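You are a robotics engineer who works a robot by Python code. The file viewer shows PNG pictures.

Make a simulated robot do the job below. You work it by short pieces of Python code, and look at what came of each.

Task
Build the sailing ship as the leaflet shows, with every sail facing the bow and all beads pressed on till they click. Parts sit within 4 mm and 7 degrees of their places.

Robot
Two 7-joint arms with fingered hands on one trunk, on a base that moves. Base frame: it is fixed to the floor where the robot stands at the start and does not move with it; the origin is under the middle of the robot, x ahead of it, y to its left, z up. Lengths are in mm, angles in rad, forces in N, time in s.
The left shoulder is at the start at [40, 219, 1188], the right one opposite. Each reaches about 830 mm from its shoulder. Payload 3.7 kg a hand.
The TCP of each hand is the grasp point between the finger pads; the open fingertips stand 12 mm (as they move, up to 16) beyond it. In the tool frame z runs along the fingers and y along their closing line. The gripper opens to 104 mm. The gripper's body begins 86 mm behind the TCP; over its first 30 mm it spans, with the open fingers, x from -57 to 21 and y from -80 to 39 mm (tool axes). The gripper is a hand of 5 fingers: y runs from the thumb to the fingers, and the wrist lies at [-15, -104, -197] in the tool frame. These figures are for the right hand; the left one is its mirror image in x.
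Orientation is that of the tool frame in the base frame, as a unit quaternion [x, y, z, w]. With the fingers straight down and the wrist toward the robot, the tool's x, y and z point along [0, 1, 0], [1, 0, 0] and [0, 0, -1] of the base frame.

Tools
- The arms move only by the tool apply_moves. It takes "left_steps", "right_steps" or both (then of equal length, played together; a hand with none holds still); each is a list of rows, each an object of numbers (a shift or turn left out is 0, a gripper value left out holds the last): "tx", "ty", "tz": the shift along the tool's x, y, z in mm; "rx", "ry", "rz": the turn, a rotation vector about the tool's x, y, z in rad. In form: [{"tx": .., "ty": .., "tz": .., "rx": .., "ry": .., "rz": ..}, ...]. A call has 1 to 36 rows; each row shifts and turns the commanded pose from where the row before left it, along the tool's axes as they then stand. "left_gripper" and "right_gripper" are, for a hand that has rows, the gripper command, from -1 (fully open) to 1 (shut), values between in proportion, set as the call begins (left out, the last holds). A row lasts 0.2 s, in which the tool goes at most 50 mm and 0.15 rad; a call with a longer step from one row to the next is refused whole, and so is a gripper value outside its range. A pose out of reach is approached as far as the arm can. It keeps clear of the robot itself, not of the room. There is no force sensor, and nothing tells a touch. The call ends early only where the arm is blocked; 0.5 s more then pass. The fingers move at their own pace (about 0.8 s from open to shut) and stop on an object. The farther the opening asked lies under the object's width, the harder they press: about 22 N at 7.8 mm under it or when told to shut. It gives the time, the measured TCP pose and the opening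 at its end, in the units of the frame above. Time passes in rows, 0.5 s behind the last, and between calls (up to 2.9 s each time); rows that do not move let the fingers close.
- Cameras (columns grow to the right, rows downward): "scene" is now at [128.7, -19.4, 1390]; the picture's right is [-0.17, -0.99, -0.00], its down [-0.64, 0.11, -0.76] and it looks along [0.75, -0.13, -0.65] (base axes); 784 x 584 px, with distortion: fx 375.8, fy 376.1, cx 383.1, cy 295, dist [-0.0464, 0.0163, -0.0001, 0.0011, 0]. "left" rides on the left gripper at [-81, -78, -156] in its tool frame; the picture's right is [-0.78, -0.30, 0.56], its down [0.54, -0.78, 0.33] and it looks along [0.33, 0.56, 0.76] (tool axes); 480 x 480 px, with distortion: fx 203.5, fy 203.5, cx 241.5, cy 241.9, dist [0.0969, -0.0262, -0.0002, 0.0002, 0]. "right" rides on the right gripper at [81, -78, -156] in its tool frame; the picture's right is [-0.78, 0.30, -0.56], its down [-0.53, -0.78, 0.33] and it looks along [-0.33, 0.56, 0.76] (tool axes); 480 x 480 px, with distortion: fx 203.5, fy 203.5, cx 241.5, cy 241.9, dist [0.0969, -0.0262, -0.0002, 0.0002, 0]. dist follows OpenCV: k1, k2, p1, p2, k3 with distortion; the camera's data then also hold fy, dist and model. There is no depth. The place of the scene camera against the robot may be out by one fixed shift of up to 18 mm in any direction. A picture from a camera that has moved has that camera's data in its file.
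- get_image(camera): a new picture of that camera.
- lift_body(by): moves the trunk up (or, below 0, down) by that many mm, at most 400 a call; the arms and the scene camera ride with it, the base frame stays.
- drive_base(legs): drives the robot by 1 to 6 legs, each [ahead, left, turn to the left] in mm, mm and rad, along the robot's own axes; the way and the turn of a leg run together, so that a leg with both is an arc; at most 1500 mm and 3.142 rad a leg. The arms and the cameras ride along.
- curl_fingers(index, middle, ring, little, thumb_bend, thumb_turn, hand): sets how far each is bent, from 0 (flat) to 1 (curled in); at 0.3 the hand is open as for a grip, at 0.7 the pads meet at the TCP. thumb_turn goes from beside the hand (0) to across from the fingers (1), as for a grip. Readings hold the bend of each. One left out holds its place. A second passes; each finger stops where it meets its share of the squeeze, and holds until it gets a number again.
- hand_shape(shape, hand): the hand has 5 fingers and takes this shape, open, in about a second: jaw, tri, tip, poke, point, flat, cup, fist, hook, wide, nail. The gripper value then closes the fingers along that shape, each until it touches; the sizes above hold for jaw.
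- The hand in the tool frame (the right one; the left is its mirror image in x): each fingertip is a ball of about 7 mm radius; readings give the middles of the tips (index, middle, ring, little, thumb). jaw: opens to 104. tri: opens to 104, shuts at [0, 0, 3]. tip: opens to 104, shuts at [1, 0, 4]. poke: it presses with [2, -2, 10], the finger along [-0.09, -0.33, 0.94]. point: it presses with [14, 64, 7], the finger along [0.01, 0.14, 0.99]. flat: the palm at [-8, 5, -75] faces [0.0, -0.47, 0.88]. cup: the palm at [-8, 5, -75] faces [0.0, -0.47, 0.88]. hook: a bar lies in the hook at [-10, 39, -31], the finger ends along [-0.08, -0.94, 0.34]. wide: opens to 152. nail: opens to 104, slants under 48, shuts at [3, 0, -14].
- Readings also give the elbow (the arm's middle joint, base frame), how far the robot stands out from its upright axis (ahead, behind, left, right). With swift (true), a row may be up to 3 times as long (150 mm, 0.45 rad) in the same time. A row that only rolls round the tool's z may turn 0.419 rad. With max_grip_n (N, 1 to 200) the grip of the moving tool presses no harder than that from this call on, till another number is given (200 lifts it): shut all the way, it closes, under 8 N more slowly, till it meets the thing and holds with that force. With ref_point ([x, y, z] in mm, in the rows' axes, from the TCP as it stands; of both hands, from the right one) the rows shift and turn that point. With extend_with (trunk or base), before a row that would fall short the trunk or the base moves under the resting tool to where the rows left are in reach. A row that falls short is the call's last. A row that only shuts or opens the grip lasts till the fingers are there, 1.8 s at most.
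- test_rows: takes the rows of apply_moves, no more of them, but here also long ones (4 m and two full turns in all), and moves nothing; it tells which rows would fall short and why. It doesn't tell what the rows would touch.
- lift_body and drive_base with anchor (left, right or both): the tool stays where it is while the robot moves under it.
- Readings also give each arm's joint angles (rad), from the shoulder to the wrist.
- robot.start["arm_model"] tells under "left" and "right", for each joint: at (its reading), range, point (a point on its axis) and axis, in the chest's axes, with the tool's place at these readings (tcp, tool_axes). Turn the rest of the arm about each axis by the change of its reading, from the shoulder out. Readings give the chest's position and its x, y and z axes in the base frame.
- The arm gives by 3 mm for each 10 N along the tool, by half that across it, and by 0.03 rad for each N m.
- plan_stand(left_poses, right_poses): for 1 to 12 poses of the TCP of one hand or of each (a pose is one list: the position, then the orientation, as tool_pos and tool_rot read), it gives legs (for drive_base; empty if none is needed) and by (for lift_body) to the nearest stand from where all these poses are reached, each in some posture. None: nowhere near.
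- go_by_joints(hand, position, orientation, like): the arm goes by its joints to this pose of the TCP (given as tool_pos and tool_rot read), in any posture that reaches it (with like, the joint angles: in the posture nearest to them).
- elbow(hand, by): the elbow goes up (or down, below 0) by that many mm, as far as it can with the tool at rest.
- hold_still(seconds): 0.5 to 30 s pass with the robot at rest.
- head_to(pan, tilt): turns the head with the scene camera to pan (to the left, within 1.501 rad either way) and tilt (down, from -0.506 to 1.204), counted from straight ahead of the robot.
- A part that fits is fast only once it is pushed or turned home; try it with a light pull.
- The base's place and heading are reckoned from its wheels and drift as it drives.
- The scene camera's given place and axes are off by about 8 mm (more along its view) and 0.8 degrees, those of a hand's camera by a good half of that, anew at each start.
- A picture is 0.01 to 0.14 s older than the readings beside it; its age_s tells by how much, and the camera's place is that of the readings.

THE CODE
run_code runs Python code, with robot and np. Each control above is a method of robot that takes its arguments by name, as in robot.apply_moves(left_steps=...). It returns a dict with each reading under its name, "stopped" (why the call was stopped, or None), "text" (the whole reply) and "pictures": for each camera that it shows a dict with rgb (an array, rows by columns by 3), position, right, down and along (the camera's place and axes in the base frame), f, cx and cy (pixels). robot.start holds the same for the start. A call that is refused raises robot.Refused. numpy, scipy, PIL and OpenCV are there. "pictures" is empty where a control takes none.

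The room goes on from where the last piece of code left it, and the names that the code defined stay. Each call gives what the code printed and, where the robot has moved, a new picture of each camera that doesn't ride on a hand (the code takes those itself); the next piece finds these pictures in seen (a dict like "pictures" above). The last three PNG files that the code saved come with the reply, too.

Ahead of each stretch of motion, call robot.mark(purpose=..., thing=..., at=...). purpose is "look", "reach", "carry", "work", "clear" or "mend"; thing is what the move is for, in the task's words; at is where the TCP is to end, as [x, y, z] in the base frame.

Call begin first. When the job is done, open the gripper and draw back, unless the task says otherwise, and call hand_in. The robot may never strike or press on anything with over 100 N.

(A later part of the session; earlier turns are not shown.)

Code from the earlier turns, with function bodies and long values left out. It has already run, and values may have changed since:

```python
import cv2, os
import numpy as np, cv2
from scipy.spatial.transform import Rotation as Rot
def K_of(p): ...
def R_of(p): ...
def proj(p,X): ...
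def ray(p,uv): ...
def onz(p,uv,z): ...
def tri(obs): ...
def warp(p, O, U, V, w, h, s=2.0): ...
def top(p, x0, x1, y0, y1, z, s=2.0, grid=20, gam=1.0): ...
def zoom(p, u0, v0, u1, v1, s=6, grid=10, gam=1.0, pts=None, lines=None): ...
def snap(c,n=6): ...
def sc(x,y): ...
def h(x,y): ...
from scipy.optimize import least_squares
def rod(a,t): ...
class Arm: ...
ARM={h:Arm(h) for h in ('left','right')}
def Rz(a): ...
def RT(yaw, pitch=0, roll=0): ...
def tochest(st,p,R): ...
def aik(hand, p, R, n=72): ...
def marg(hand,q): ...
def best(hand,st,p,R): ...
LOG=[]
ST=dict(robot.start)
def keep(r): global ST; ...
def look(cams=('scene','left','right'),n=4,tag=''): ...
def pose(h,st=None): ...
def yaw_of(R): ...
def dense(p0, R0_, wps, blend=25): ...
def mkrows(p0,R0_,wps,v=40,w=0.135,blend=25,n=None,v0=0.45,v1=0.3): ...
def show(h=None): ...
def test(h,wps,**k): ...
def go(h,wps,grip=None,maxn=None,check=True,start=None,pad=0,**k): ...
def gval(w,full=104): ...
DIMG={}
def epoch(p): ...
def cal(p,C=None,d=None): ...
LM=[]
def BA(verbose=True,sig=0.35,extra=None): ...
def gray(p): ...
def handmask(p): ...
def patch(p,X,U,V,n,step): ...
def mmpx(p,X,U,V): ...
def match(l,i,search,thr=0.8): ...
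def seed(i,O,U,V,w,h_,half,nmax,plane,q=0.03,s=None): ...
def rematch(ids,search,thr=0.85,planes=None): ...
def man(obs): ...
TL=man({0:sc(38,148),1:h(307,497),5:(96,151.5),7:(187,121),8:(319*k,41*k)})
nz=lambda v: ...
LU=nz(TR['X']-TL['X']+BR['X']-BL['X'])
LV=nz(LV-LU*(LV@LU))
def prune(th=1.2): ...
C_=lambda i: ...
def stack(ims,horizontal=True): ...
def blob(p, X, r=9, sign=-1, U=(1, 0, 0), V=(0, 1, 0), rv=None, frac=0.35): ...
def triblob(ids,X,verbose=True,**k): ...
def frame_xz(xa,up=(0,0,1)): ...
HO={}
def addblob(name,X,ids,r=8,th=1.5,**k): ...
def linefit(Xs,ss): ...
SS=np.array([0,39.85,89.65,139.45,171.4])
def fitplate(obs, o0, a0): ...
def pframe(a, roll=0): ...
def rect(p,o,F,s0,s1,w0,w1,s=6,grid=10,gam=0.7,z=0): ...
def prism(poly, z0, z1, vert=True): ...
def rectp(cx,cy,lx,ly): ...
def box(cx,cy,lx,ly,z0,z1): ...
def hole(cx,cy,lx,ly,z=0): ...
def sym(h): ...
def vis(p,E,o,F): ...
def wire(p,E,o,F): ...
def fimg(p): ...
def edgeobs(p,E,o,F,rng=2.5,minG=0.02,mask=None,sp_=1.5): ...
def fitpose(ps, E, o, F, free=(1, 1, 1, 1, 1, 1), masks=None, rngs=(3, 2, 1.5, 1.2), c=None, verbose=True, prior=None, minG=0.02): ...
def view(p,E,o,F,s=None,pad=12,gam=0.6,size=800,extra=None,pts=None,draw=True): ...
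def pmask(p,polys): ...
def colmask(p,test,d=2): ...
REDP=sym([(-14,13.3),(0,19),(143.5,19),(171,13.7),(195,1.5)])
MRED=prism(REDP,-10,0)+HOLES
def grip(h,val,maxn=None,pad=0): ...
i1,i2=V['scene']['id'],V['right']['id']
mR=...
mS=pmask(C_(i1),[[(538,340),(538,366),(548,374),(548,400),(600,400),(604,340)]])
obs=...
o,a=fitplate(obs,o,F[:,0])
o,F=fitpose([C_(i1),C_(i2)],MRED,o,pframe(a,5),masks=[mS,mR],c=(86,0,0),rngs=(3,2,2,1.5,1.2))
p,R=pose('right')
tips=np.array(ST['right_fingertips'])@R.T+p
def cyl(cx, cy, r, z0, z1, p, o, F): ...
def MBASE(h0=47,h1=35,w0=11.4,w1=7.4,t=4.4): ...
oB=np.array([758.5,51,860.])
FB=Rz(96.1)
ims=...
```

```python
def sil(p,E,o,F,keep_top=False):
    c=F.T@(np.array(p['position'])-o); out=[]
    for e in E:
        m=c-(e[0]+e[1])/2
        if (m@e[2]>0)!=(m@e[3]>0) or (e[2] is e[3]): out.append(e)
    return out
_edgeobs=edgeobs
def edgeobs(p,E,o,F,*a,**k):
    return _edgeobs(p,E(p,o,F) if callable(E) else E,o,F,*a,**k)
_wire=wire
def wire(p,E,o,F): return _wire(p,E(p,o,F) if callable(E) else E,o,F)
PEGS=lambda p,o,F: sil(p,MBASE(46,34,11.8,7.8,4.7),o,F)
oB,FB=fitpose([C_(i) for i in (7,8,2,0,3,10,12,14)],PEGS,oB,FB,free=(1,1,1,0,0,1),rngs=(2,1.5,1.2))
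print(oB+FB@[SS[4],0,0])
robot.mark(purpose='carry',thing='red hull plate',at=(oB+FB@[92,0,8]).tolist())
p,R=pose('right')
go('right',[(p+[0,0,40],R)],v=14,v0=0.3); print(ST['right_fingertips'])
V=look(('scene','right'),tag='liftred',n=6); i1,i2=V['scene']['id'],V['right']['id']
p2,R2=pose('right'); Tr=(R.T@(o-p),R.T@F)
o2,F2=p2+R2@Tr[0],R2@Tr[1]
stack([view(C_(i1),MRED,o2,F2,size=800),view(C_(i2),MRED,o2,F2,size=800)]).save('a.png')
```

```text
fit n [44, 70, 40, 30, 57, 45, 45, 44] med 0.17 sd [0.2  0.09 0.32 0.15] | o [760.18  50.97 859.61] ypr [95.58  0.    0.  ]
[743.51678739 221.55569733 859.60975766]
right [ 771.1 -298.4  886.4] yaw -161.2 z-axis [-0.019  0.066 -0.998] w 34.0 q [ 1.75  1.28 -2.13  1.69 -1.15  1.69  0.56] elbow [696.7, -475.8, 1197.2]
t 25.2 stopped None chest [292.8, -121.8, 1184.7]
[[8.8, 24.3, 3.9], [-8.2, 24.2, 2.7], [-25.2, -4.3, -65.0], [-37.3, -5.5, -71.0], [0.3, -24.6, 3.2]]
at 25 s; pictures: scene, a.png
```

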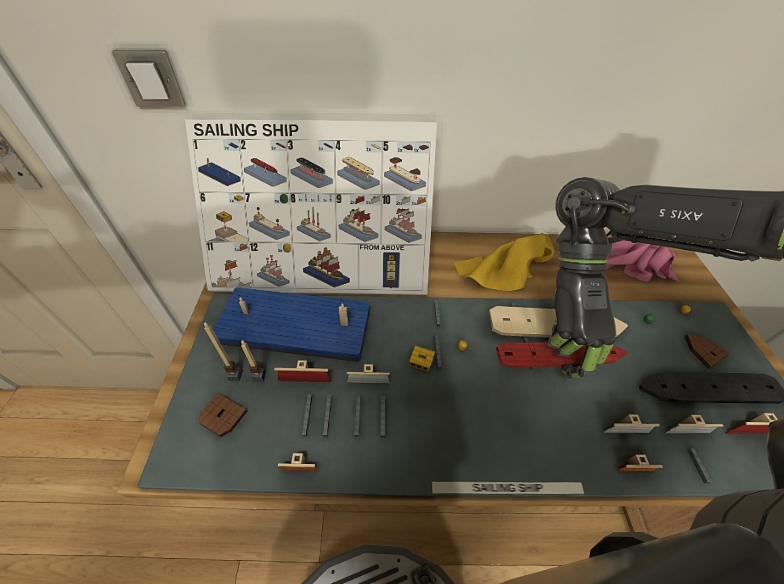

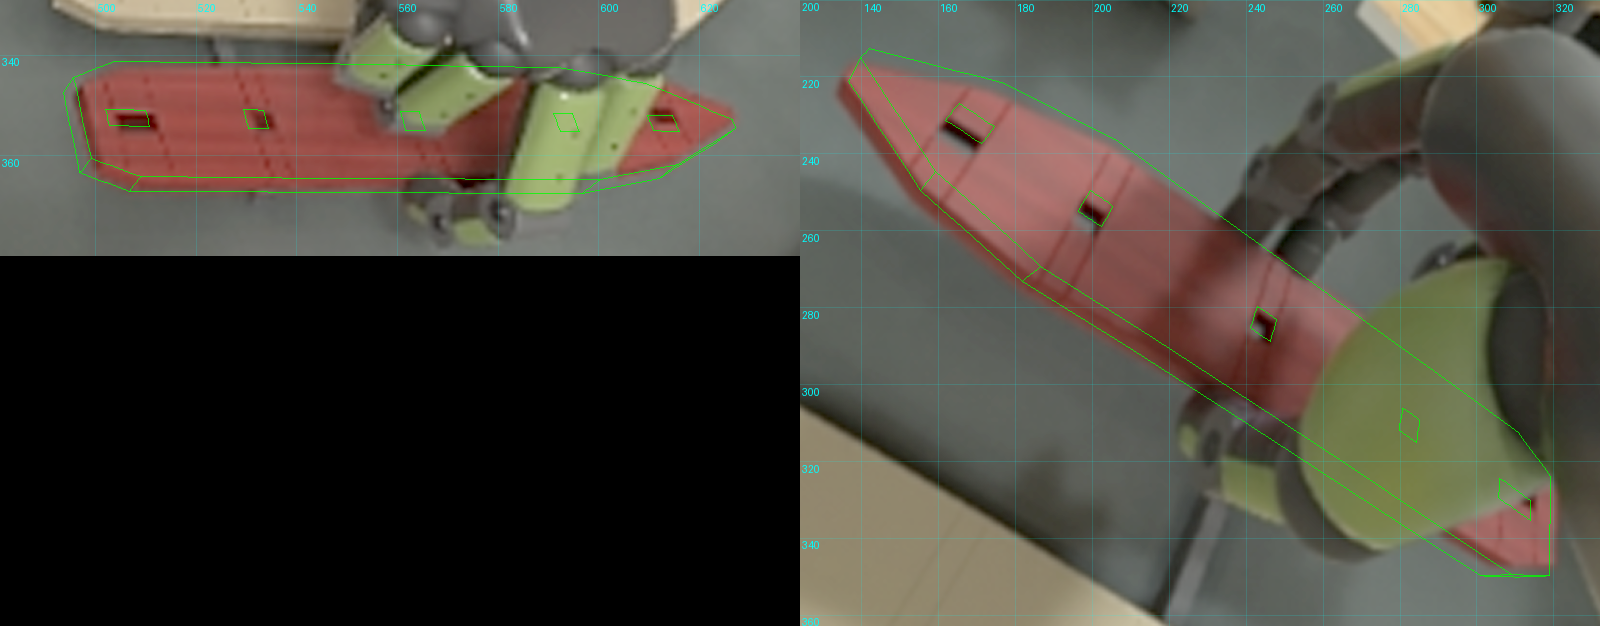

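```python
o,F=fitpose([C_(i1),C_(i2)],MRED,o2,F2,masks=[pmask(C_(i1),[[(545,325),(545,352),(560,360),(560,385),(605,385),(614,325)]]),mR],c=(86,0,0),rngs=(5,4,3,2,1.5,1.2))
def inhand(h,o,F,st=None):
    p,R=pose(h,st); return R.T@(o-p),R.T@F
def tcp_for(T,o,F):
    R=F@T[1].T; return o-R@T[0],R
Tr=inhand('right',o,F); print(np.round(Tr[0],1),np.round(Rot.from_matrix(Tr[1]@np.diag([1,-1,-1])).as_rotvec(degrees=True),2))
pT,RT_=tcp_for(Tr,oB+[0,0,80],FB); print(pT,yaw_of(RT_),RT_[:,2])
wps=[([770,-280,975],RT(-150)),([735,-130,1010],RT(-80)),([745,60,1000],RT(-15)),(pT+[0,0,35],RT_),(pT,RT_)]
rows=test('right',wps,blend=50)
# follow it with my own arm model, too
def chestT(st=None):
    st=st or ST; return np.array(st['chest position']),np.array(st['chest axes']).T
def simpath(h,wps,q=None,start=None,cen=0.02,pr=4):
    a=ARM[h]; q=np.array(ST[h+'_joint angles'] if q is None else q); c,Q=chestT(); P,Rs=dense(*(start or pose(h)),wps,30); worst=(9,0)
    idx=list(range(0,len(P),15))+[len(P)-1]
    for n,i in enumerate(idx):
        q,e=a.ik(Q.T@(P[i]-c),Q.T@Rs[i].as_matrix(),q,n=15,cen=cen)
        if pr and (n%pr==0 or i==len(P)-1): print(np.round(P[i]),'%.0f'%yaw_of(Rs[i].as_matrix()),np.round(q,2),'err %.1f'%e,'elbow',np.round(c+Q@a.fk(q)[2][3]))
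    return q
simpath('right',wps,pr=9)
```

```text
fit n [115, 244] med 0.22 sd [0.11 0.14 0.22 0.26 0.63 0.16] | o [ 743.75 -211.42  892.35] ypr [-73.55   5.46   4.45]
[-91.4  -2.2   0.3] [ 4.48 -1.45  2.41]
[749.50385297 141.68055108 942.22691078] 7.940627944307353 [ 0.07464782  0.03428218 -0.99662051]
25 rows: every row is in reach
right fingertips at the last pose, as now bent (base frame): [[775.0, 153.0, 940.0], [776.0, 136.0, 941.0], [746.0, 113.0, 1006.0], [746.0, 101.0, 1011.0], [728.0, 138.0, 937.0]]
[ 771. -298.  886.] -161 [ 1.74  1.27 -2.12  1.67 -1.14  1.69  0.55] err 0.0 elbow [ 697. -474. 1195.]
[ 766. -262.  979.] -141 [ 1.97  1.14 -2.11  1.81 -1.13  1.93  0.54] err 0.0 elbow [ 713. -444. 1233.]
[ 753. -206.  992.] -116 [ 2.05  0.91 -2.19  1.91 -1.15  1.88  0.33] err 0.0 elbow [ 732. -382. 1272.]
[ 740. -151. 1005.] -90 [ 2.11  0.69 -2.2   1.98 -1.21  1.82  0.09] err 0.0 elbow [ 733. -320. 1308.]
[ 737.  -83. 1008.] -64 [ 2.13  0.48 -2.18  1.96 -1.33  1.74 -0.19] err 0.0 elbow [ 725. -258. 1329.]
[ 741.   -8. 1004.] -38 [ 2.1   0.33 -2.15  1.89 -1.5   1.64 -0.51] err 0.0 elbow [ 715. -210. 1331.]
[746.  70. 997.] -12 [ 2.05  0.23 -2.11  1.8  -1.71  1.49 -0.85] err 0.0 elbow [ 710. -178. 1320.]
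[750. 142. 950.] 8 [ 1.89  0.14 -2.12  1.68 -2.    1.32 -1.04] err 0.0 elbow [ 711. -141. 1276.]
[750. 142. 942.] 8 [ 1.87  0.14 -2.12  1.68 -2.02  1.32 -1.03] err 0.0 elbow [ 713. -140. 1270.]
at 25 s; pictures: scene
```

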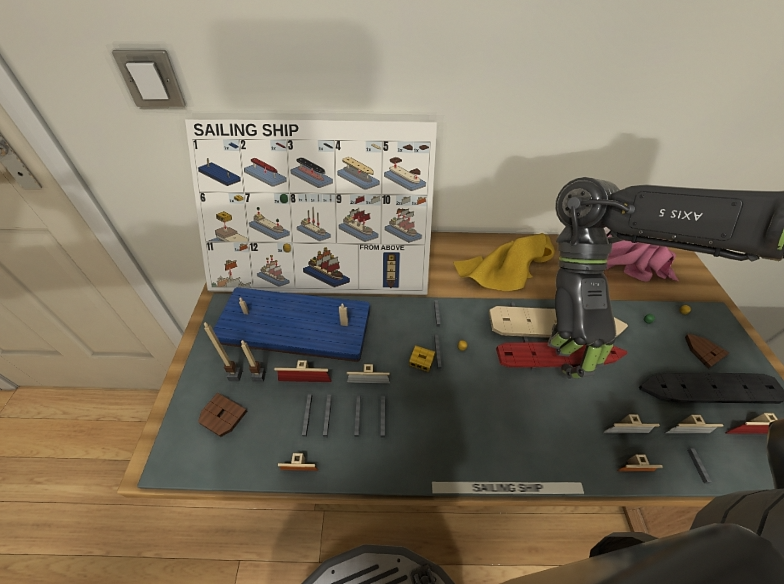

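```python
CMD={'left':pose('left'),'right':pose('right')}
def go(h,wps,grip=None,maxn=None,check=False,pad=0,quiet=False,**k):
    rows=mkrows(*CMD[h],wps,**k)+[{'tz':0.0}]*pad
    kw={}
    if grip is not None: kw[h+'_gripper']=float(grip)
    if maxn is not None: kw['max_grip_n']=maxn
    for i in range(0,len(rows),36):
        if check:
            t=robot.test_rows(**{h+'_steps':rows[i:i+36]})['text']
            if not t.startswith('every row is in reach'): print('NOT MOVED:',t); raise RuntimeError('reach')
        r=keep(robot.apply_moves(**{h+'_steps':rows[i:i+36]},**kw))
        if r['stopped']:
            print('STOPPED',r['stopped']); CMD[h]=pose(h); show(h); raise RuntimeError('stopped')
    CMD[h]=(np.array(wps[-1][0],float),np.array(wps[-1][1]))
    if not quiet: lag(h)
    return r
def lag(h):
    p,R=pose(h); print(h,'t',ST['time'],'at',np.round(p,1),'yaw %.1f'%yaw_of(R),'meas-cmd',np.round(p-CMD[h][0],1),'deg',np.round(Rot.from_matrix(R@CMD[h][1].T).as_rotvec(degrees=True),2),'w',ST[h+'_width'],'q',np.round(ST[h+'_joint angles'],2))
wps=[([768,-275,945],RT(-150)),([735,-130,968],RT(-80)),([745,60,968],RT(-15)),(pT+[0,0,18],RT_)]
go('right',wps,blend=50,check=True,pad=1)
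V=look(tag='redover',n=6); ii={c:V[c]['id'] for c in V}
p2,R2=pose('right'); o2,F2=p2+R2@Tr[0],R2@Tr[1]
def both(i,E,o,F,size=640,**k): return view(C_(i),E,o,F,size=size,extra=wire(C_(i),PEGS,oB,FB),**k)
stack([both(ii['right'],MRED,o2,F2,1000),both(ii['left'],MRED,o2,F2,800)]).save('a.png')
```

```text
right t 31.4 at [752.8 140.7 958. ] yaw 7.7 meas-cmd [ 3.3 -1.  -2.2] deg [-0.28  0.1  -0.21] w 34.2 q [ 1.86  0.18 -2.05  1.7  -2.03  1.39 -1.08]
at 31 s; pictures: scene, a.png
```

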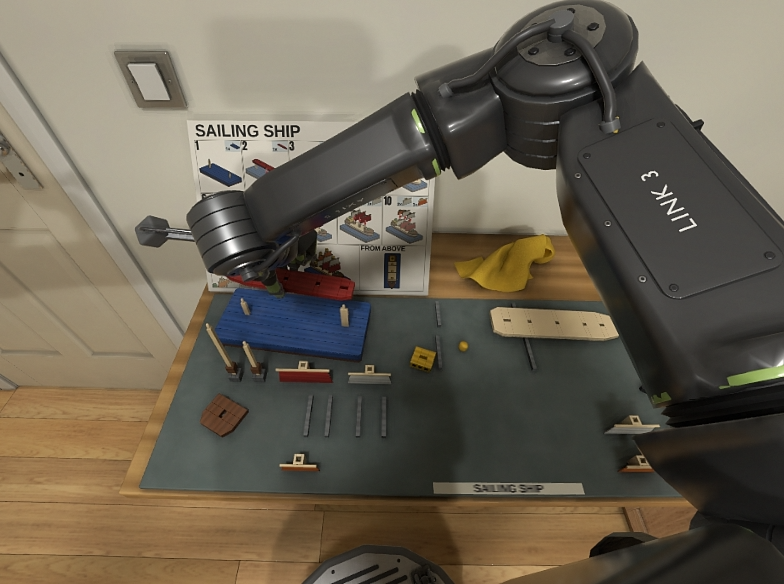

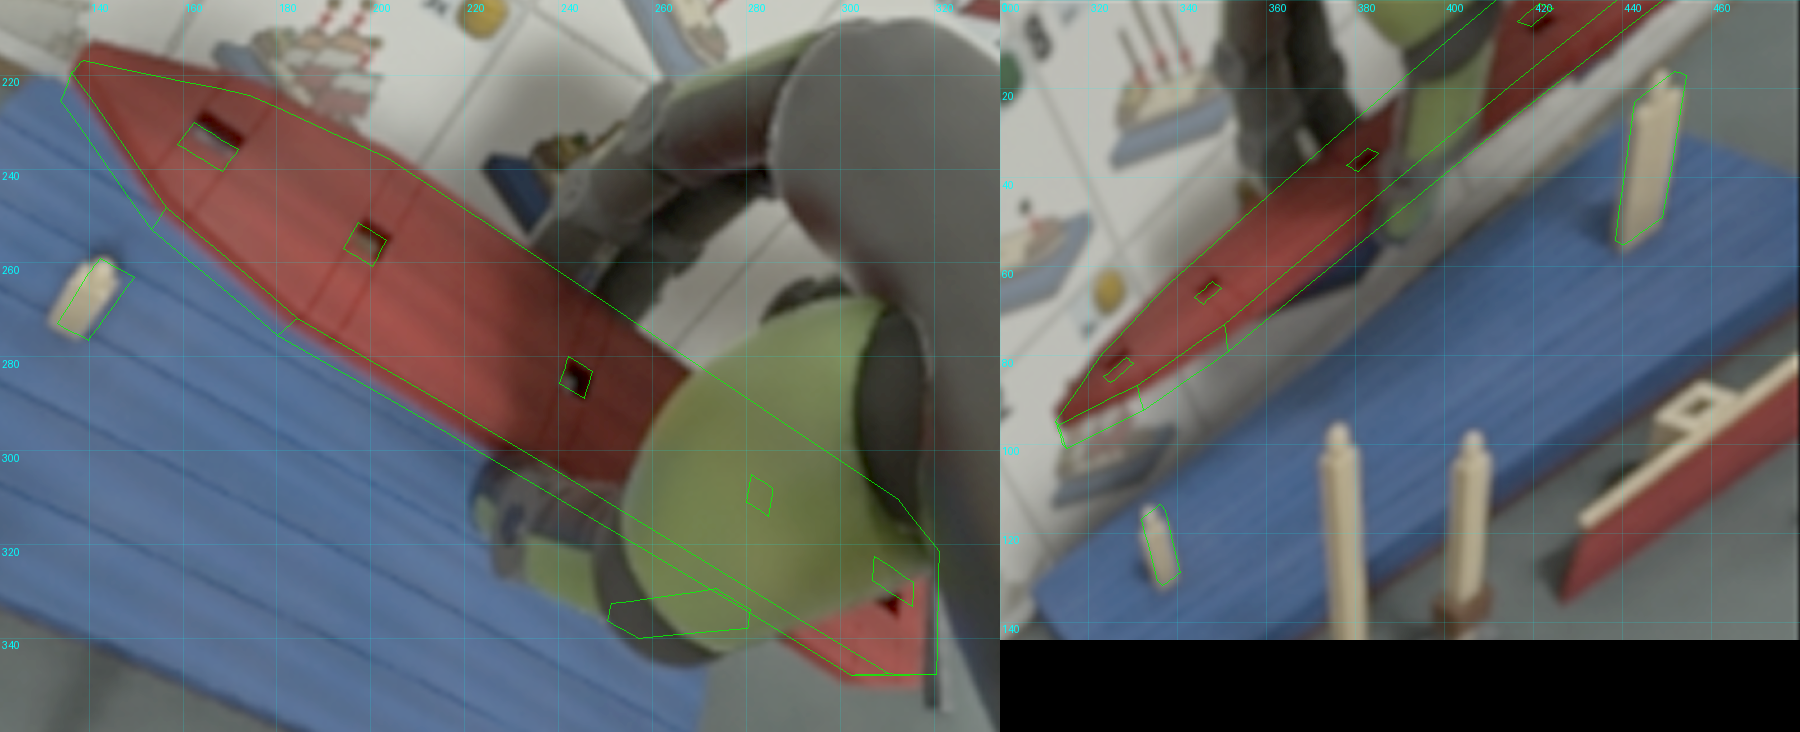

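```python
print(ii)
# more landmarks on the leaflet, taken from the sharp hand picture
print(seed(ii['right'],TL['X']+np.array([1.5,3,0]),LU,LV,420,300,9,90,'leaf2'))
def snap_plane():
    X=np.array([l['X'] for l in LM if l['plane']=='leaf' and len(l['obs'])>3]); c=X.mean(0); n=np.linalg.svd(X-c)[2][2]; return c,n
LC,LN=snap_plane()
pr=C_(ii['right'])
bad=colmask(pr,lambda r,g,b:(r>1.6*g)&(r>1.6*b)&False)
hm=pmask(pr,[[(125,205),(180,212),(240,235),(255,205),(330,200),(479,290),(479,479),(300,370),(210,340),(125,235)]])
keepL=[]
for l in LM:
    if l['plane']=='leaf2':
        u=l['obs'][l['ref']]; d=ray(pr,u); X=pr['position']+d*((LC-pr['position'])@LN)/(d@LN); l['X']=X; l['X0']=X.copy()
        if hm[int(u[1]),int(u[0])]==0 or X[2]<875: continue
    keepL.append(l)
LM[:]=keepL
rematch([ii['scene'],ii['left'],ii['right']],5,0.88,planes=('leaf',)); rematch([7,8,2,10,12,14,ii['scene']],5,0.88,planes=('leaf2',)); rematch([ii['scene']],4,0.88,planes=('floor',))
for k in range(5):
    l=HO['tan%d'%k]; uv=blob(C_(ii['scene']),l['X'],r=11 if k==0 else 8)
    if np.linalg.norm(uv-proj(C_(ii['scene']),l['X']))<2.5: l['obs'][ii['scene']]=uv
BA(False); prune(0.8); BA()
print({i:np.round(DIMG[i],1) for i in ii.values()})
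```

```text
{'scene': 24, 'left': 25, 'right': 26}
70
right [ 0.8 -4.4 -0.1 -1.7 -8.4  8. ] +- [0.9 0.7 1.4 1.2 1.2 1.1]
left [-3.1  1.9  4.7  1.5 -0.6 -2.6] +- [1.2 0.8 1.4 1.1 1.1 1.2]
scene [  2.3   1.5  11.2  -3.3   8.  -10.7] +- [2.9 1.2 1.4 1.  1.1 1. ]
shift [-3.6 -0.2  5. ] +- [1.6 2.9 2.3]
odo [ 0.  -2.3  0.2] +- [0.6 0.8 0.8]
0s:n179,0.09,d0.9/1.8 1l:n129,0.16,d0.7/2.1 2r:n82,0.13,d0.6/1.5 3s:n153,0.08,d0.4/1.5 4s:n144,0.08,d0.5/1.5 5l:n144,0.13,d0.5/1.1 6r:n44,0.13,d1.0/2.0 7s:n254,0.08,d0.5/0.7 8l:n75,0.08,d0.2/0.7 9r:n22,0.12,d0.1/0.4 10s:n180,0.06,d0.3/0.9 11r:n10,0.12,d0.1/0.3 12s:n183,0.08,d0.6/1.4 13r:n9,0.13,d0.3/0.9 14s:n181,0.05,d0.5/1.0 15r:n5,0.05,d0.1/0.2 24s:n77,0.08,d0.1/1.2 25l:n23,0.09,d0.4/1.6 26r:n114,0.08,d0.8/0.9
{24: array([-0. , -0. , -0. ,  0.5,  0. ,  1. ]), 25: array([ 0.1, -0.2,  0.3, -0.5, -1.4, -0.5]), 26: array([ 0.4, -0.6,  0.3,  0.3, -0.3, -0.8])}
at 31 s; pictures: none, as the robot has not moved
```

```python
def reg(i,search=4,verbose=True,planes=('leaf','leaf2','floor'),extra=(),mask=None):
    ob=[]
    for l in LM:
        if 'ref' in l and l['plane'] in planes and len(l['obs'])>=3:
            uv=match(l,i,search*(2 if l['plane']=='floor' else 1),0.88)
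            if uv is not None and (mask is None or mask[int(uv[1]),int(uv[0])]): ob.append((l['X'],uv))
    for l in extra:
        p=C_(i); u=proj(p,l['X']); 
        if u.min()>10 and u[0]<p['rgb'].shape[1]-10 and u[1]<p['rgb'].shape[0]-10:
            uv=blob(p,l['X'],r=l.get('r',8))
            if np.linalg.norm(uv-u)<3: ob.append((l['X'],uv))
    if len(ob)<3:
        if verbose: print('reg',i,'too few',len(ob))
        return
    X=np.array([a for a,b in ob]); U=np.array([b for a,b in ob]); d=np.zeros(6)
    for it in range(6):
        e=np.linalg.norm(proj(cal(LOG[i],d=d),X)-U,axis=1); w=1/np.sqrt(1+(e/(3 if it==0 else 1 if it==1 else 0.3))**2)
        d=least_squares(lambda d:np.r_[((proj(cal(LOG[i],d=d),X)-U)*w[:,None]).ravel()/0.3,d/np.array([.6,.6,.6,1.6,1.6,1.6])],d).x
    DIMG[i]=d; e=np.linalg.norm(proj(C_(i),X)-U,axis=1)
    if verbose: print('reg',i,LOG[i]['cam'],'n',len(ob),'med %.2f'%np.median(e),np.round(d,1))
PEG0=lambda p,o,F: sil(p,box(0,0,11.8,4.7,0,46),o,F); PEG1=lambda p,o,F: sil(p,box(0,0,7.8,4.7,0,34),o,F)
o0,_=fitpose([C_(i) for i in (7,8,2,0,3,10,12,14,24,25)],PEG0,oB,FB,free=(1,1,1,0,0,0),rngs=(2,1.5,1.2))
o1,_=fitpose([C_(i) for i in (7,8,0,3,10,12,14,24,25,26)],PEG1,oB+FB@[SS[4],0,0],FB,free=(1,1,1,0,0,0),rngs=(2.5,2,1.5,1.2))
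print(np.linalg.norm(o1-o0),np.degrees(np.arctan2(*(o1-o0)[[1,0]])))
redtest=lambda r,g,b:(r>1.5*g)&(r>1.5*b)&(r>35)
def fitheld(ids,M,o,F,test,**k):
    ps=[C_(i) for i in ids]; return fitpose(ps,M,o,F,masks=[colmask(p,test,2) for p in ps],c=(86,0,0),**{**dict(rngs=(4,3,2,1.5,1.2)),**k})
p2=C_(26)
o,F=fitheld([24,25,26],MRED,o2+[0,0,0],F2,redtest)
stack([stack([view(C_(26),PEG1,o1,FB,size=400,pad=6),view(C_(24),PEG0,o0,FB,size=400,pad=6),view(C_(24),MRED,o,F,size=900)]),stack([view(C_(26),MRED,o,F,size=900),view(C_(25),MRED,o,F,size=800)])],False).save('a.png')
```

```text
fit n [28, 51, 40, 14, 33, 28, 28, 28, 28, 45] med 0.17 sd [0.14 0.08 0.3 ] | o [759.8   51.62 859.63] ypr [95.58  0.    0.  ]
fit n [17, 19, 16, 23, 17, 16, 16, 18, 19, 12] med 0.16 sd [0.22 0.15 0.55] | o [743.17 222.77 859.52] ypr [95.58  0.    0.  ]
171.95781307316358 95.55014558638598
fit n [156, 98, 176] med 0.35 sd [0.13 0.14 0.2  0.28 0.91 0.19] | o [760.9   48.72 956.54] ypr [ 94.48   0.48 -11.45]
at 31 s; pictures: a.png
```

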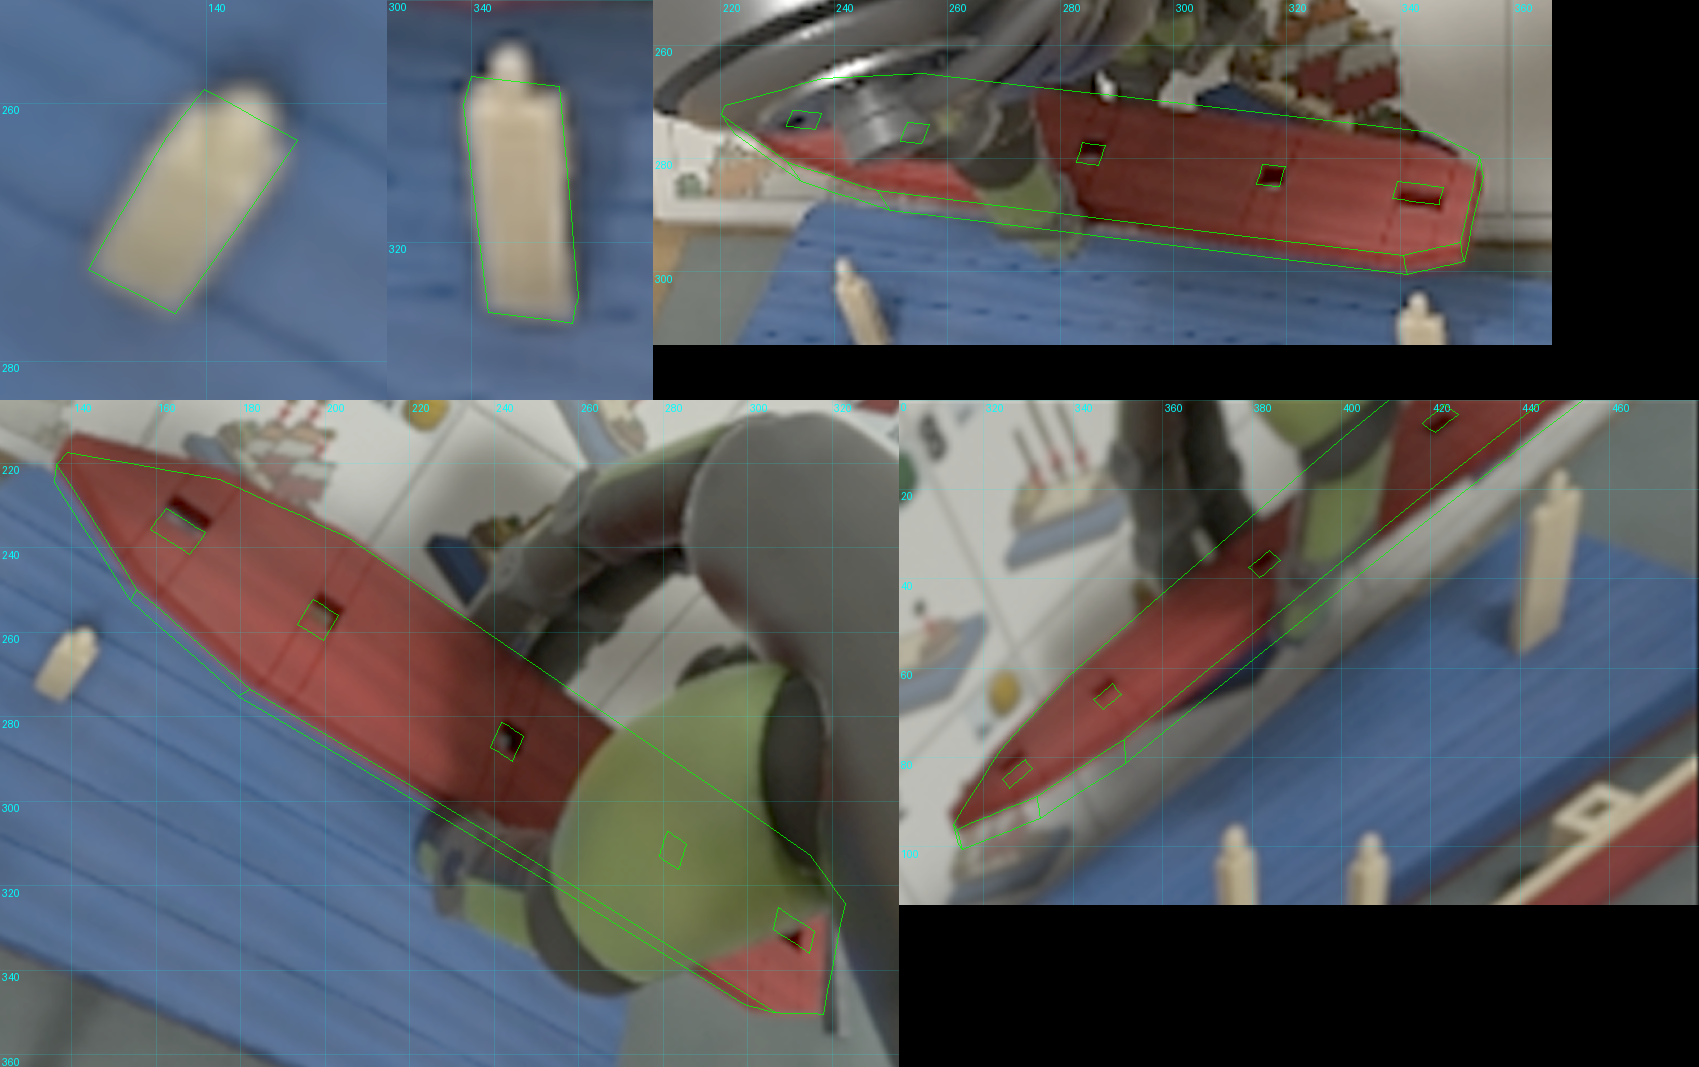

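```python
SS=np.array([0,40,90,140,172.])
HOLES=hole(0,0,12.4,5.3)+sum([hole(s,0,6.2,6.2) for s in SS[1:4]],[])+hole(SS[4],0,8.4,5.3)
REDP=sym([(-14,13.3),(0,19),(144,19),(171.6,13.7),(195.7,1.5)]); TANP=sym([(-26,20.3),(-12,29),(168.6,29),(196.7,21),(220.7,2)])
MRED=prism(REDP,-10,0)+HOLES; MTAN=prism(TANP,-10,0)+HOLES
def score(ps,M,o,F,masks):
    t=0;n=0
    for p,m in zip(ps,masks):
        ob=edgeobs(p,M,o,F,2.0,0.02,mask=m); r=((proj(p,o+ob[0]@F.T)-ob[2])*ob[1]).sum(1); t+=np.exp(-(r/0.5)**2).sum(); n+=len(r)
    return t,n
obs=[(24,0,(343.3,287)),(24,1,(317,283.2)),(26,2,(243,284)),(26,3,(199.3,255.3)),(26,4,(166.5,232.5))]
o,a=fitplate(obs,o,F[:,0])
ps=[C_(i) for i in (24,25,26)]; ms=[colmask(p,redtest,2) for p in ps]; rs=[]
for roll in (-35,-28,-20,-12,0,10):
    oo,FF=fitpose(ps,MRED,o,pframe(a,roll),masks=ms,c=(86,0,0),rngs=(2.5,2,1.5,1.2)); rs.append((score(ps,MRED,oo,FF,ms),oo,FF)); print(rs[-1][0])
_,o,F=max(rs,key=lambda r:r[0][0])
p,R=pose('right'); tips=np.array(ST['right_fingertips'])@R.T+p; print(np.round((tips-o)@F,1)[[0,1,4]],ST['right_fingertips'])
stack([view(C_(24),MRED,o,F,size=1000),stack([view(C_(26),MRED,o,F,size=900),view(C_(25),MRED,o,F,size=800)])],False).save('a.png')
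```

```text
o [762.7  49.2 952.4] dir 94.84 tilt 2.33 res [ 0.1  0.   0.3 -0.   0.1  0.3 -0.  -0.8 -0.2  0. ]
fit n [118, 107, 137] med 0.29 sd [0.24 0.15 0.32 0.56 2.72 0.26] | o [760.98  49.23 953.77] ypr [ 95.51  -2.99 -36.29]
(np.float64(212.75085045088906), 417)
fit n [165, 108, 134] med 0.30 sd [0.21 0.15 0.26 0.47 1.82 0.23] | o [760.86  49.03 954.12] ypr [ 95.42  -2.78 -36.68]
(np.float64(210.8989146337137), 418)
fit n [115, 110, 140] med 0.31 sd [0.21 0.14 0.29 0.45 2.39 0.22] | o [760.74  49.1  954.28] ypr [ 95.17  -2.44 -33.53]
(np.float64(240.40800575049605), 455)
fit n [188, 153, 281] med 0.23 sd [0.11 0.12 0.15 0.2  0.44 0.15] | o [760.98  48.79 953.92] ypr [94.12 -1.87 -1.55]
(np.float64(398.1320948376109), 696)
fit n [192, 159, 254] med 0.23 sd [0.11 0.12 0.15 0.2  0.44 0.15] | o [760.96  48.81 953.94] ypr [94.15 -1.91 -1.3 ]
(np.float64(404.5891692592481), 691)
fit n [201, 153, 243] med 0.22 sd [0.11 0.12 0.16 0.2  0.46 0.16] | o [760.94  48.84 954.  ] ypr [94.25 -2.03 -1.09]
(np.float64(400.77898947899416), 681)
[[101.5 -22.7  -1.5]
 [ 84.1 -23.3  -0.6]
 [ 91.7  25.4  -2.9]] [[7.6, 24.5, 3.7], [-9.8, 24.1, 3.0], [-25.2, -4.3, -65.0], [-37.3, -5.5, -71.0], [1.0, -24.1, 2.7]]
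at 31 s; pictures: a.png
```

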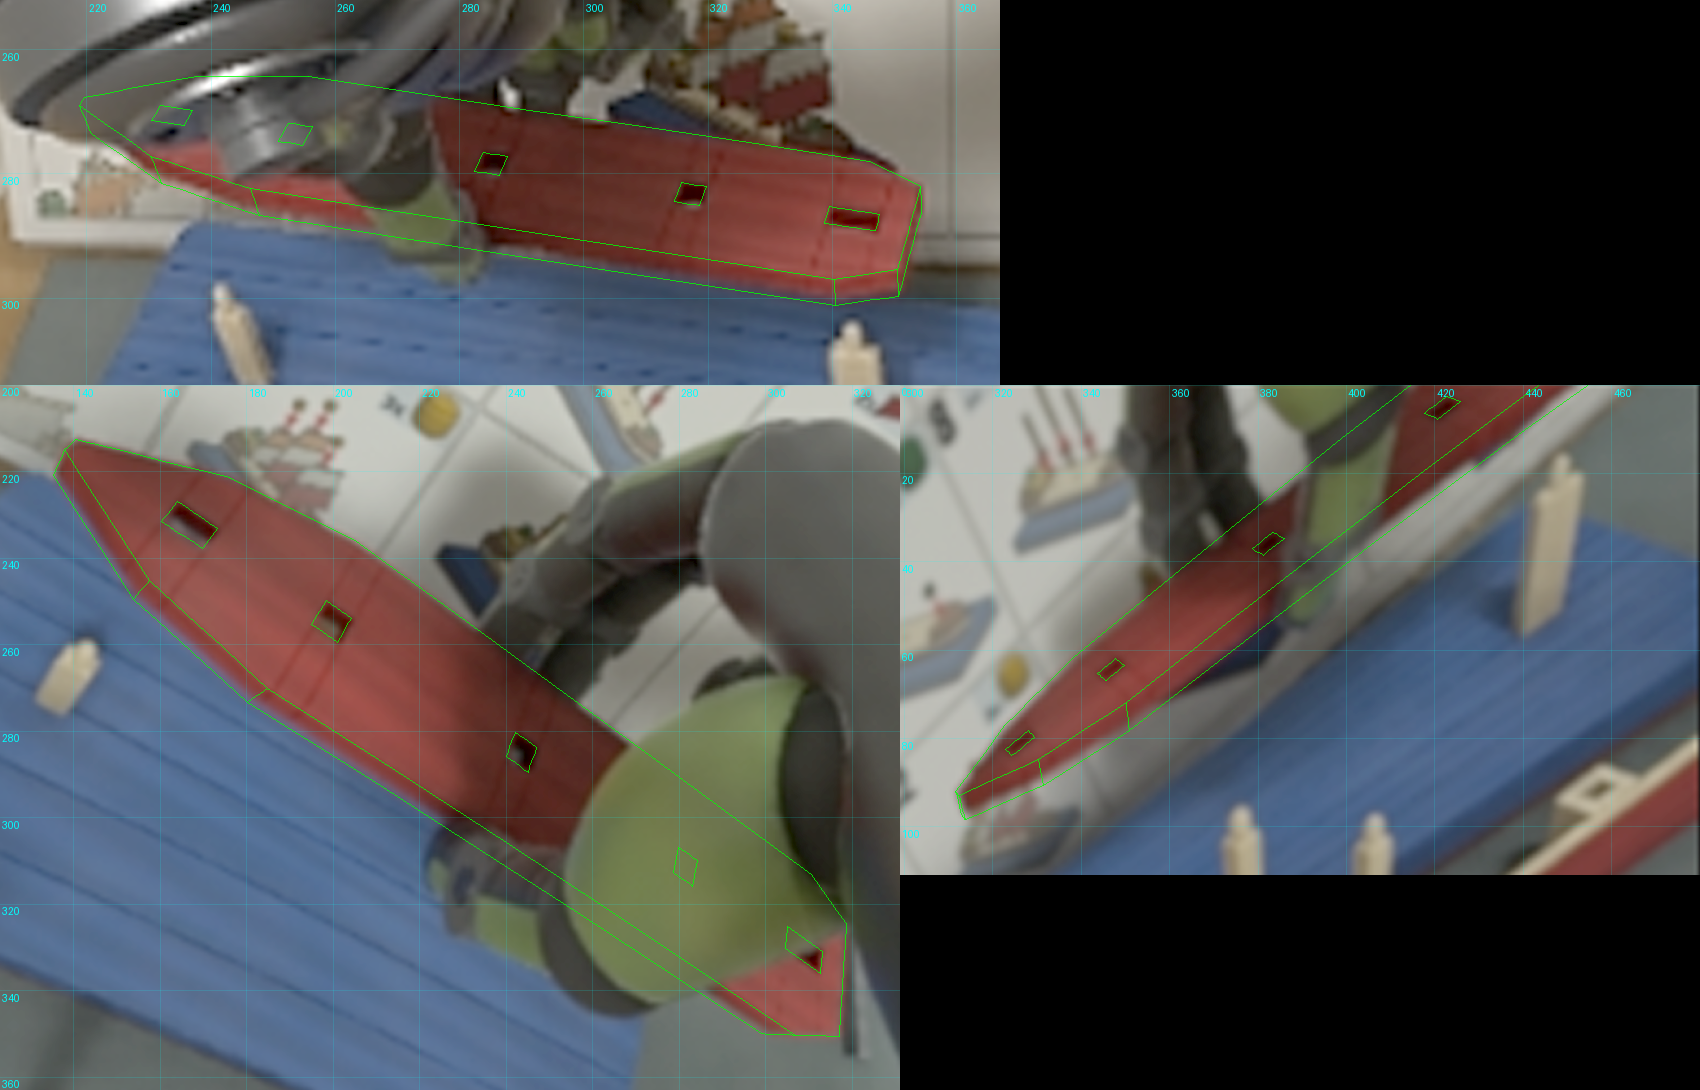

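```python
for t in (5,6,7,8,9,10):
    M=prism(REDP,-t,0)+HOLES
    oo,FF=fitpose(ps,M,o,F,masks=ms,c=(86,0,0),rngs=(1.5,1.2)); print(t,score(ps,M,oo,FF,ms))
# mat height by photo-consistency
def matz(ids,x0,x1,y0,y1):
    out=[]
    for z in np.arange(830,843,1.0):
        A=[]
        for i in ids:
            g=warp(C_(i),[x1,y1,z],[0,-1,0],[-1,0,0],y1-y0,x1-x0,1.0).astype(np.float32).mean(2); g=np.log(g+5)
            g=cv2.GaussianBlur(g,(0,0),1.5)-cv2.GaussianBlur(g,(0,0),6); A.append((g-g.mean())/g.std())
        out.append(np.mean([np.mean(A[a]*A[b]) for a in range(len(A)) for b in range(a)]))
    print(np.round(out,2),830+np.argmax(out))
matz([7,9,11],630,720,-260,-140); matz([0,7,13,15],680,730,-350,-250); matz([0,3,7,2,9],530,600,-260,-130); matz([7,9,11,0],800,860,-170,-110)
stack([zoom(C_(15),100,160,150,200,s=14,gam=0.5),zoom(C_(26),125,205,185,255,s=14,gam=0.7)]).save('a.png')
```

```text
fit n [193, 150, 277] med 0.22 sd [0.12 0.15 0.15 0.22 0.44 0.17] | o [760.61  48.99 954.05] ypr [94.03 -1.82 -1.31]
5 (np.float64(393.8501738307717), 732)
fit n [200, 185, 313] med 0.29 sd [0.12 0.16 0.16 0.24 0.48 0.17] | o [760.74  49.01 953.89] ypr [94.07 -1.81 -1.49]
6 (np.float64(459.784948723634), 745)
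fit n [202, 196, 318] med 0.18 sd [0.09 0.13 0.12 0.18 0.41 0.13] | o [760.95  49.   953.91] ypr [94.18 -1.89 -1.23]
7 (np.float64(553.3582241769694), 745)
fit n [205, 200, 318] med 0.20 sd [0.1  0.12 0.13 0.19 0.44 0.15] | o [761.14  48.88 953.99] ypr [94.25 -1.94 -1.06]
8 (np.float64(530.5362876427018), 748)
fit n [203, 202, 309] med 0.29 sd [0.11 0.11 0.14 0.19 0.46 0.15] | o [761.12  48.77 953.91] ypr [94.18 -1.92 -1.26]
9 (np.float64(443.15602490626975), 737)
fit n [187, 158, 256] med 0.21 sd [0.11 0.12 0.14 0.19 0.45 0.15] | o [760.93  48.81 953.97] ypr [94.13 -1.87 -1.34]
10 (np.float64(405.84640739657436), 695)
[0.25 0.27 0.27 0.28 0.29 0.29 0.25 0.21 0.18 0.14 0.12 0.11 0.1 ] 834
[0.11 0.12 0.12 0.13 0.14 0.16 0.18 0.19 0.2  0.2  0.19 0.18 0.16] 839
[nan nan nan nan nan nan nan nan nan nan nan nan nan] 830
[0.41 0.45 0.51 0.59 0.64 0.64 0.62 0.61 0.6  0.57 0.54 0.52 0.48] 835
at 31 s; pictures: a.png
```

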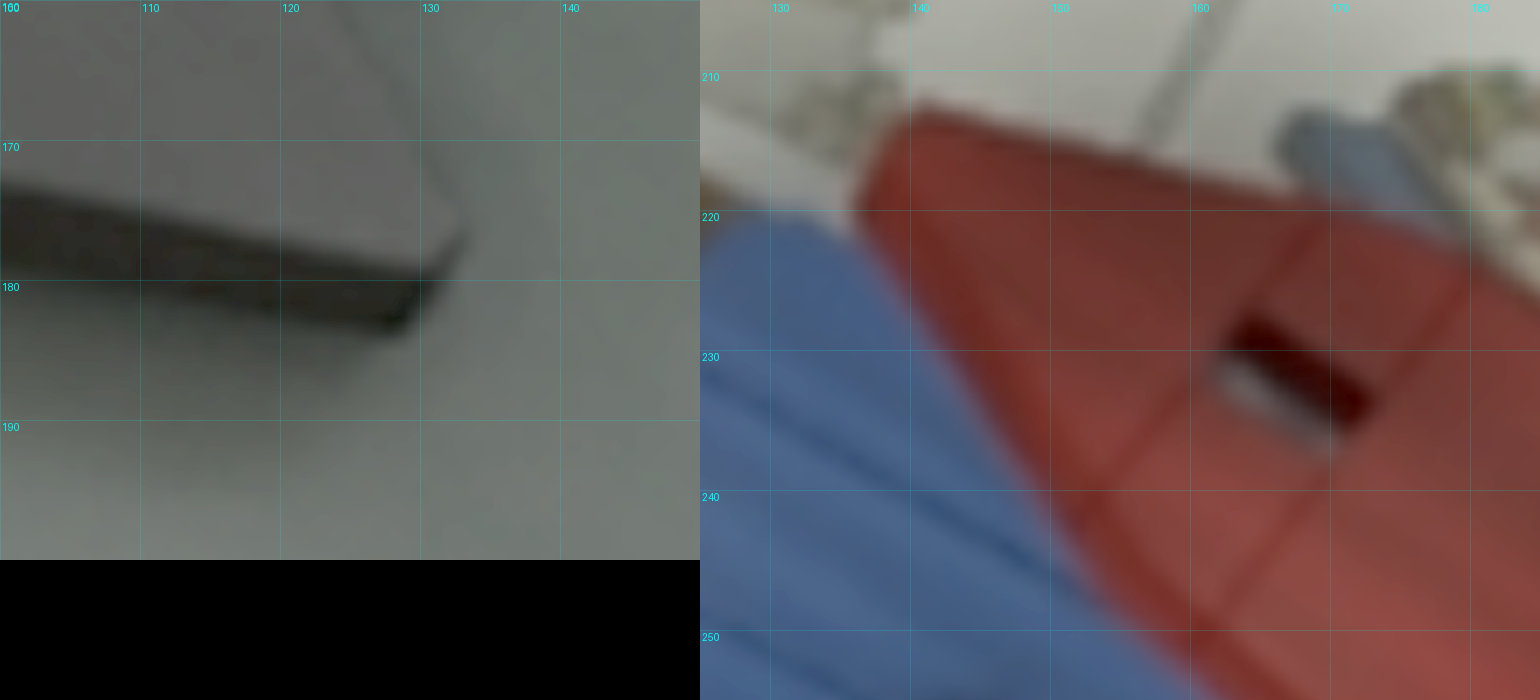

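```python
MRED=prism(REDP,-7.6,0)+HOLES; MTAN=prism(TANP,-7.6,0)+HOLES
o,F=fitheld([24,25,26],MRED,o,F,redtest,rngs=(1.5,1.2))
oB=np.array([*o0[:2],859.6]); FB=Rz(95.55)
def moved(h,o,F,ot,Ft):
    D=Ft@F.T; return ot+D@(CMD[h][0]-o),D@CMD[h][1]
def shot(tag,cams=('scene','left','right'),n=6,verbose=True):
    V=look(cams,n=n,tag=tag); ii={c:V[c]['id'] for c in V}
    for c,i in ii.items(): reg(i,verbose=verbose)
    return ii
def rel(o,F,s=(0,172)):
    print('in ship frame: ',[np.round(FB.T@(o+F@[k,0,0]-oB),2) for k in s],'ypr',np.round(Rot.from_matrix(FB.T@F).as_euler('ZYX',degrees=True),2))
ot=oB+[0,0,66]
go('right',[moved('right',o,F,ot,FB)],v=15,pad=1)
ii=shot('redpre'); o,F=fitheld(list(ii.values()),MRED,ot,FB,redtest,rngs=(2.5,2,1.5,1.2)); rel(o,F)
def three(ii,M,o,F,size=600,**k): stack([view(C_(i),M,o,F,size=size,**k) for i in ii.values()]).save('a.png')
three(ii,MRED,o,F,640,pad=20)
```

```text
fit n [204, 199, 321] med 0.19 sd [0.09 0.14 0.13 0.19 0.41 0.15] | o [761.03  48.95 954.01] ypr [94.23 -1.92 -1.14]
right t 32.8 at [747.3 141.7 927.6] yaw 9.2 meas-cmd [ 1.1 -2.5 -1.2] deg [-0.09  0.02 -0.23] w 33.4 q [ 1.8   0.15 -2.08  1.66 -2.05  1.36 -1.08]
reg 27 scene n 88 med 0.08 [ 0.1 -0.3 -0.3  1.1 -0.   1.3]
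reg 28 left n 54 med 0.09 [ 0.1 -0.3  0.6 -0.5 -1.1 -0.5]
reg 29 right n 99 med 0.12 [ 0.3 -0.8  0.7  0.1 -0.6 -0.3]
fit n [194, 270, 318] med 0.18 sd [0.1  0.15 0.15 0.22 0.44 0.15] | o [760.07  51.09 925.56] ypr [ 9.617e+01 -6.000e-02 -5.600e-01]
in ship frame:  [array([-0.55, -0.21, 65.96]), array([171.44,   1.66,  66.14])] ypr [ 0.62 -0.06 -0.56]
at 33 s; pictures: scene, a.png
```

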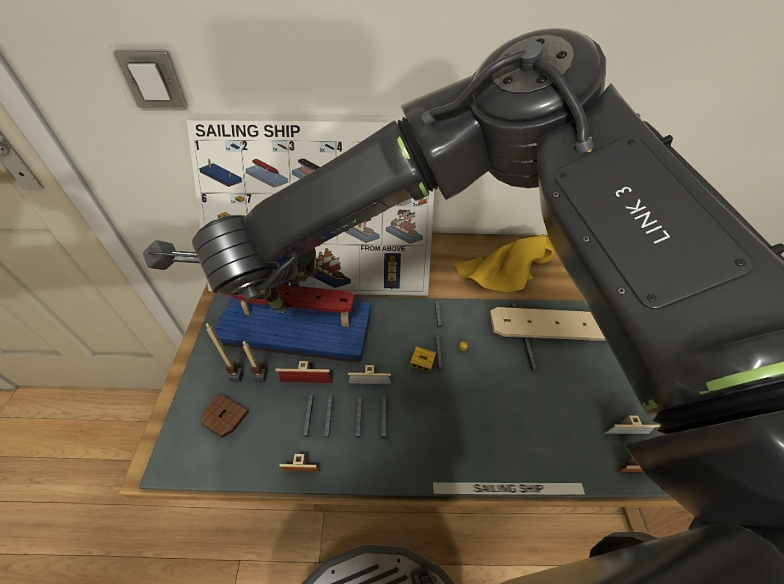

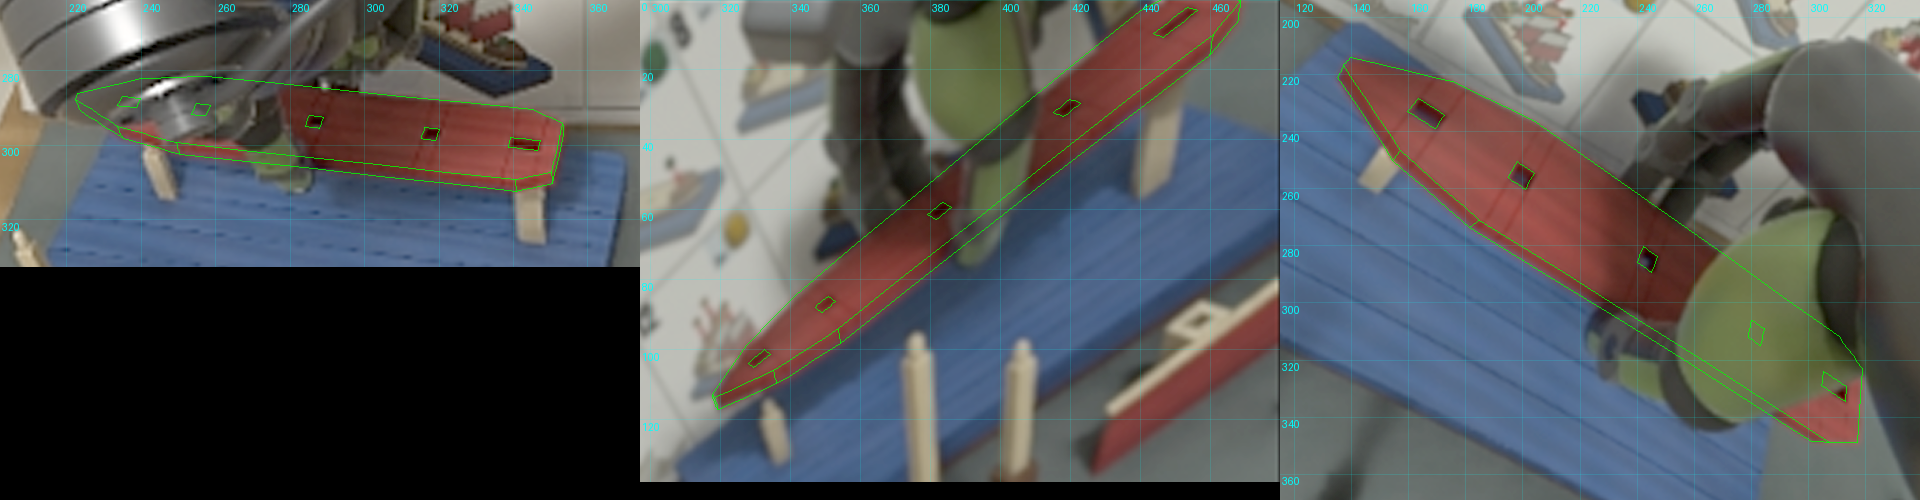

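```python
w1=moved('right',o,F,oB+[0,0,63],FB); w2=moved('right',o,F,oB+[0,0,51],FB)
go('right',[w1,w2],v=4,blend=1,pad=1,v0=0.8,v1=0.6)
ii=shot('redin1',verbose=False); o,F=fitheld(list(ii.values()),MRED,oB+[0,0,51],FB,redtest,rngs=(2.5,2,1.5,1.2)); rel(o,F)
three(ii,MRED,o,F,640,pad=20)
```

```text
right t 34.1 at [749.8 143.3 911. ] yaw 8.8 meas-cmd [ 2.8 -1.6 -2.7] deg [ 0.07  0.05 -0.01] w 33.5 q [ 1.77  0.14 -2.09  1.63 -2.07  1.35 -1.08]
fit n [187, 272, 311] med 0.19 sd [0.1  0.15 0.16 0.23 0.47 0.15] | o [760.87  51.98 910.78] ypr [ 9.612e+01  7.000e-02 -1.300e-01]
in ship frame:  [array([ 0.25, -1.1 , 51.18]), array([172.25,   0.62,  50.96])] ypr [ 0.57  0.07 -0.13]
at 34 s; pictures: scene, a.png
```

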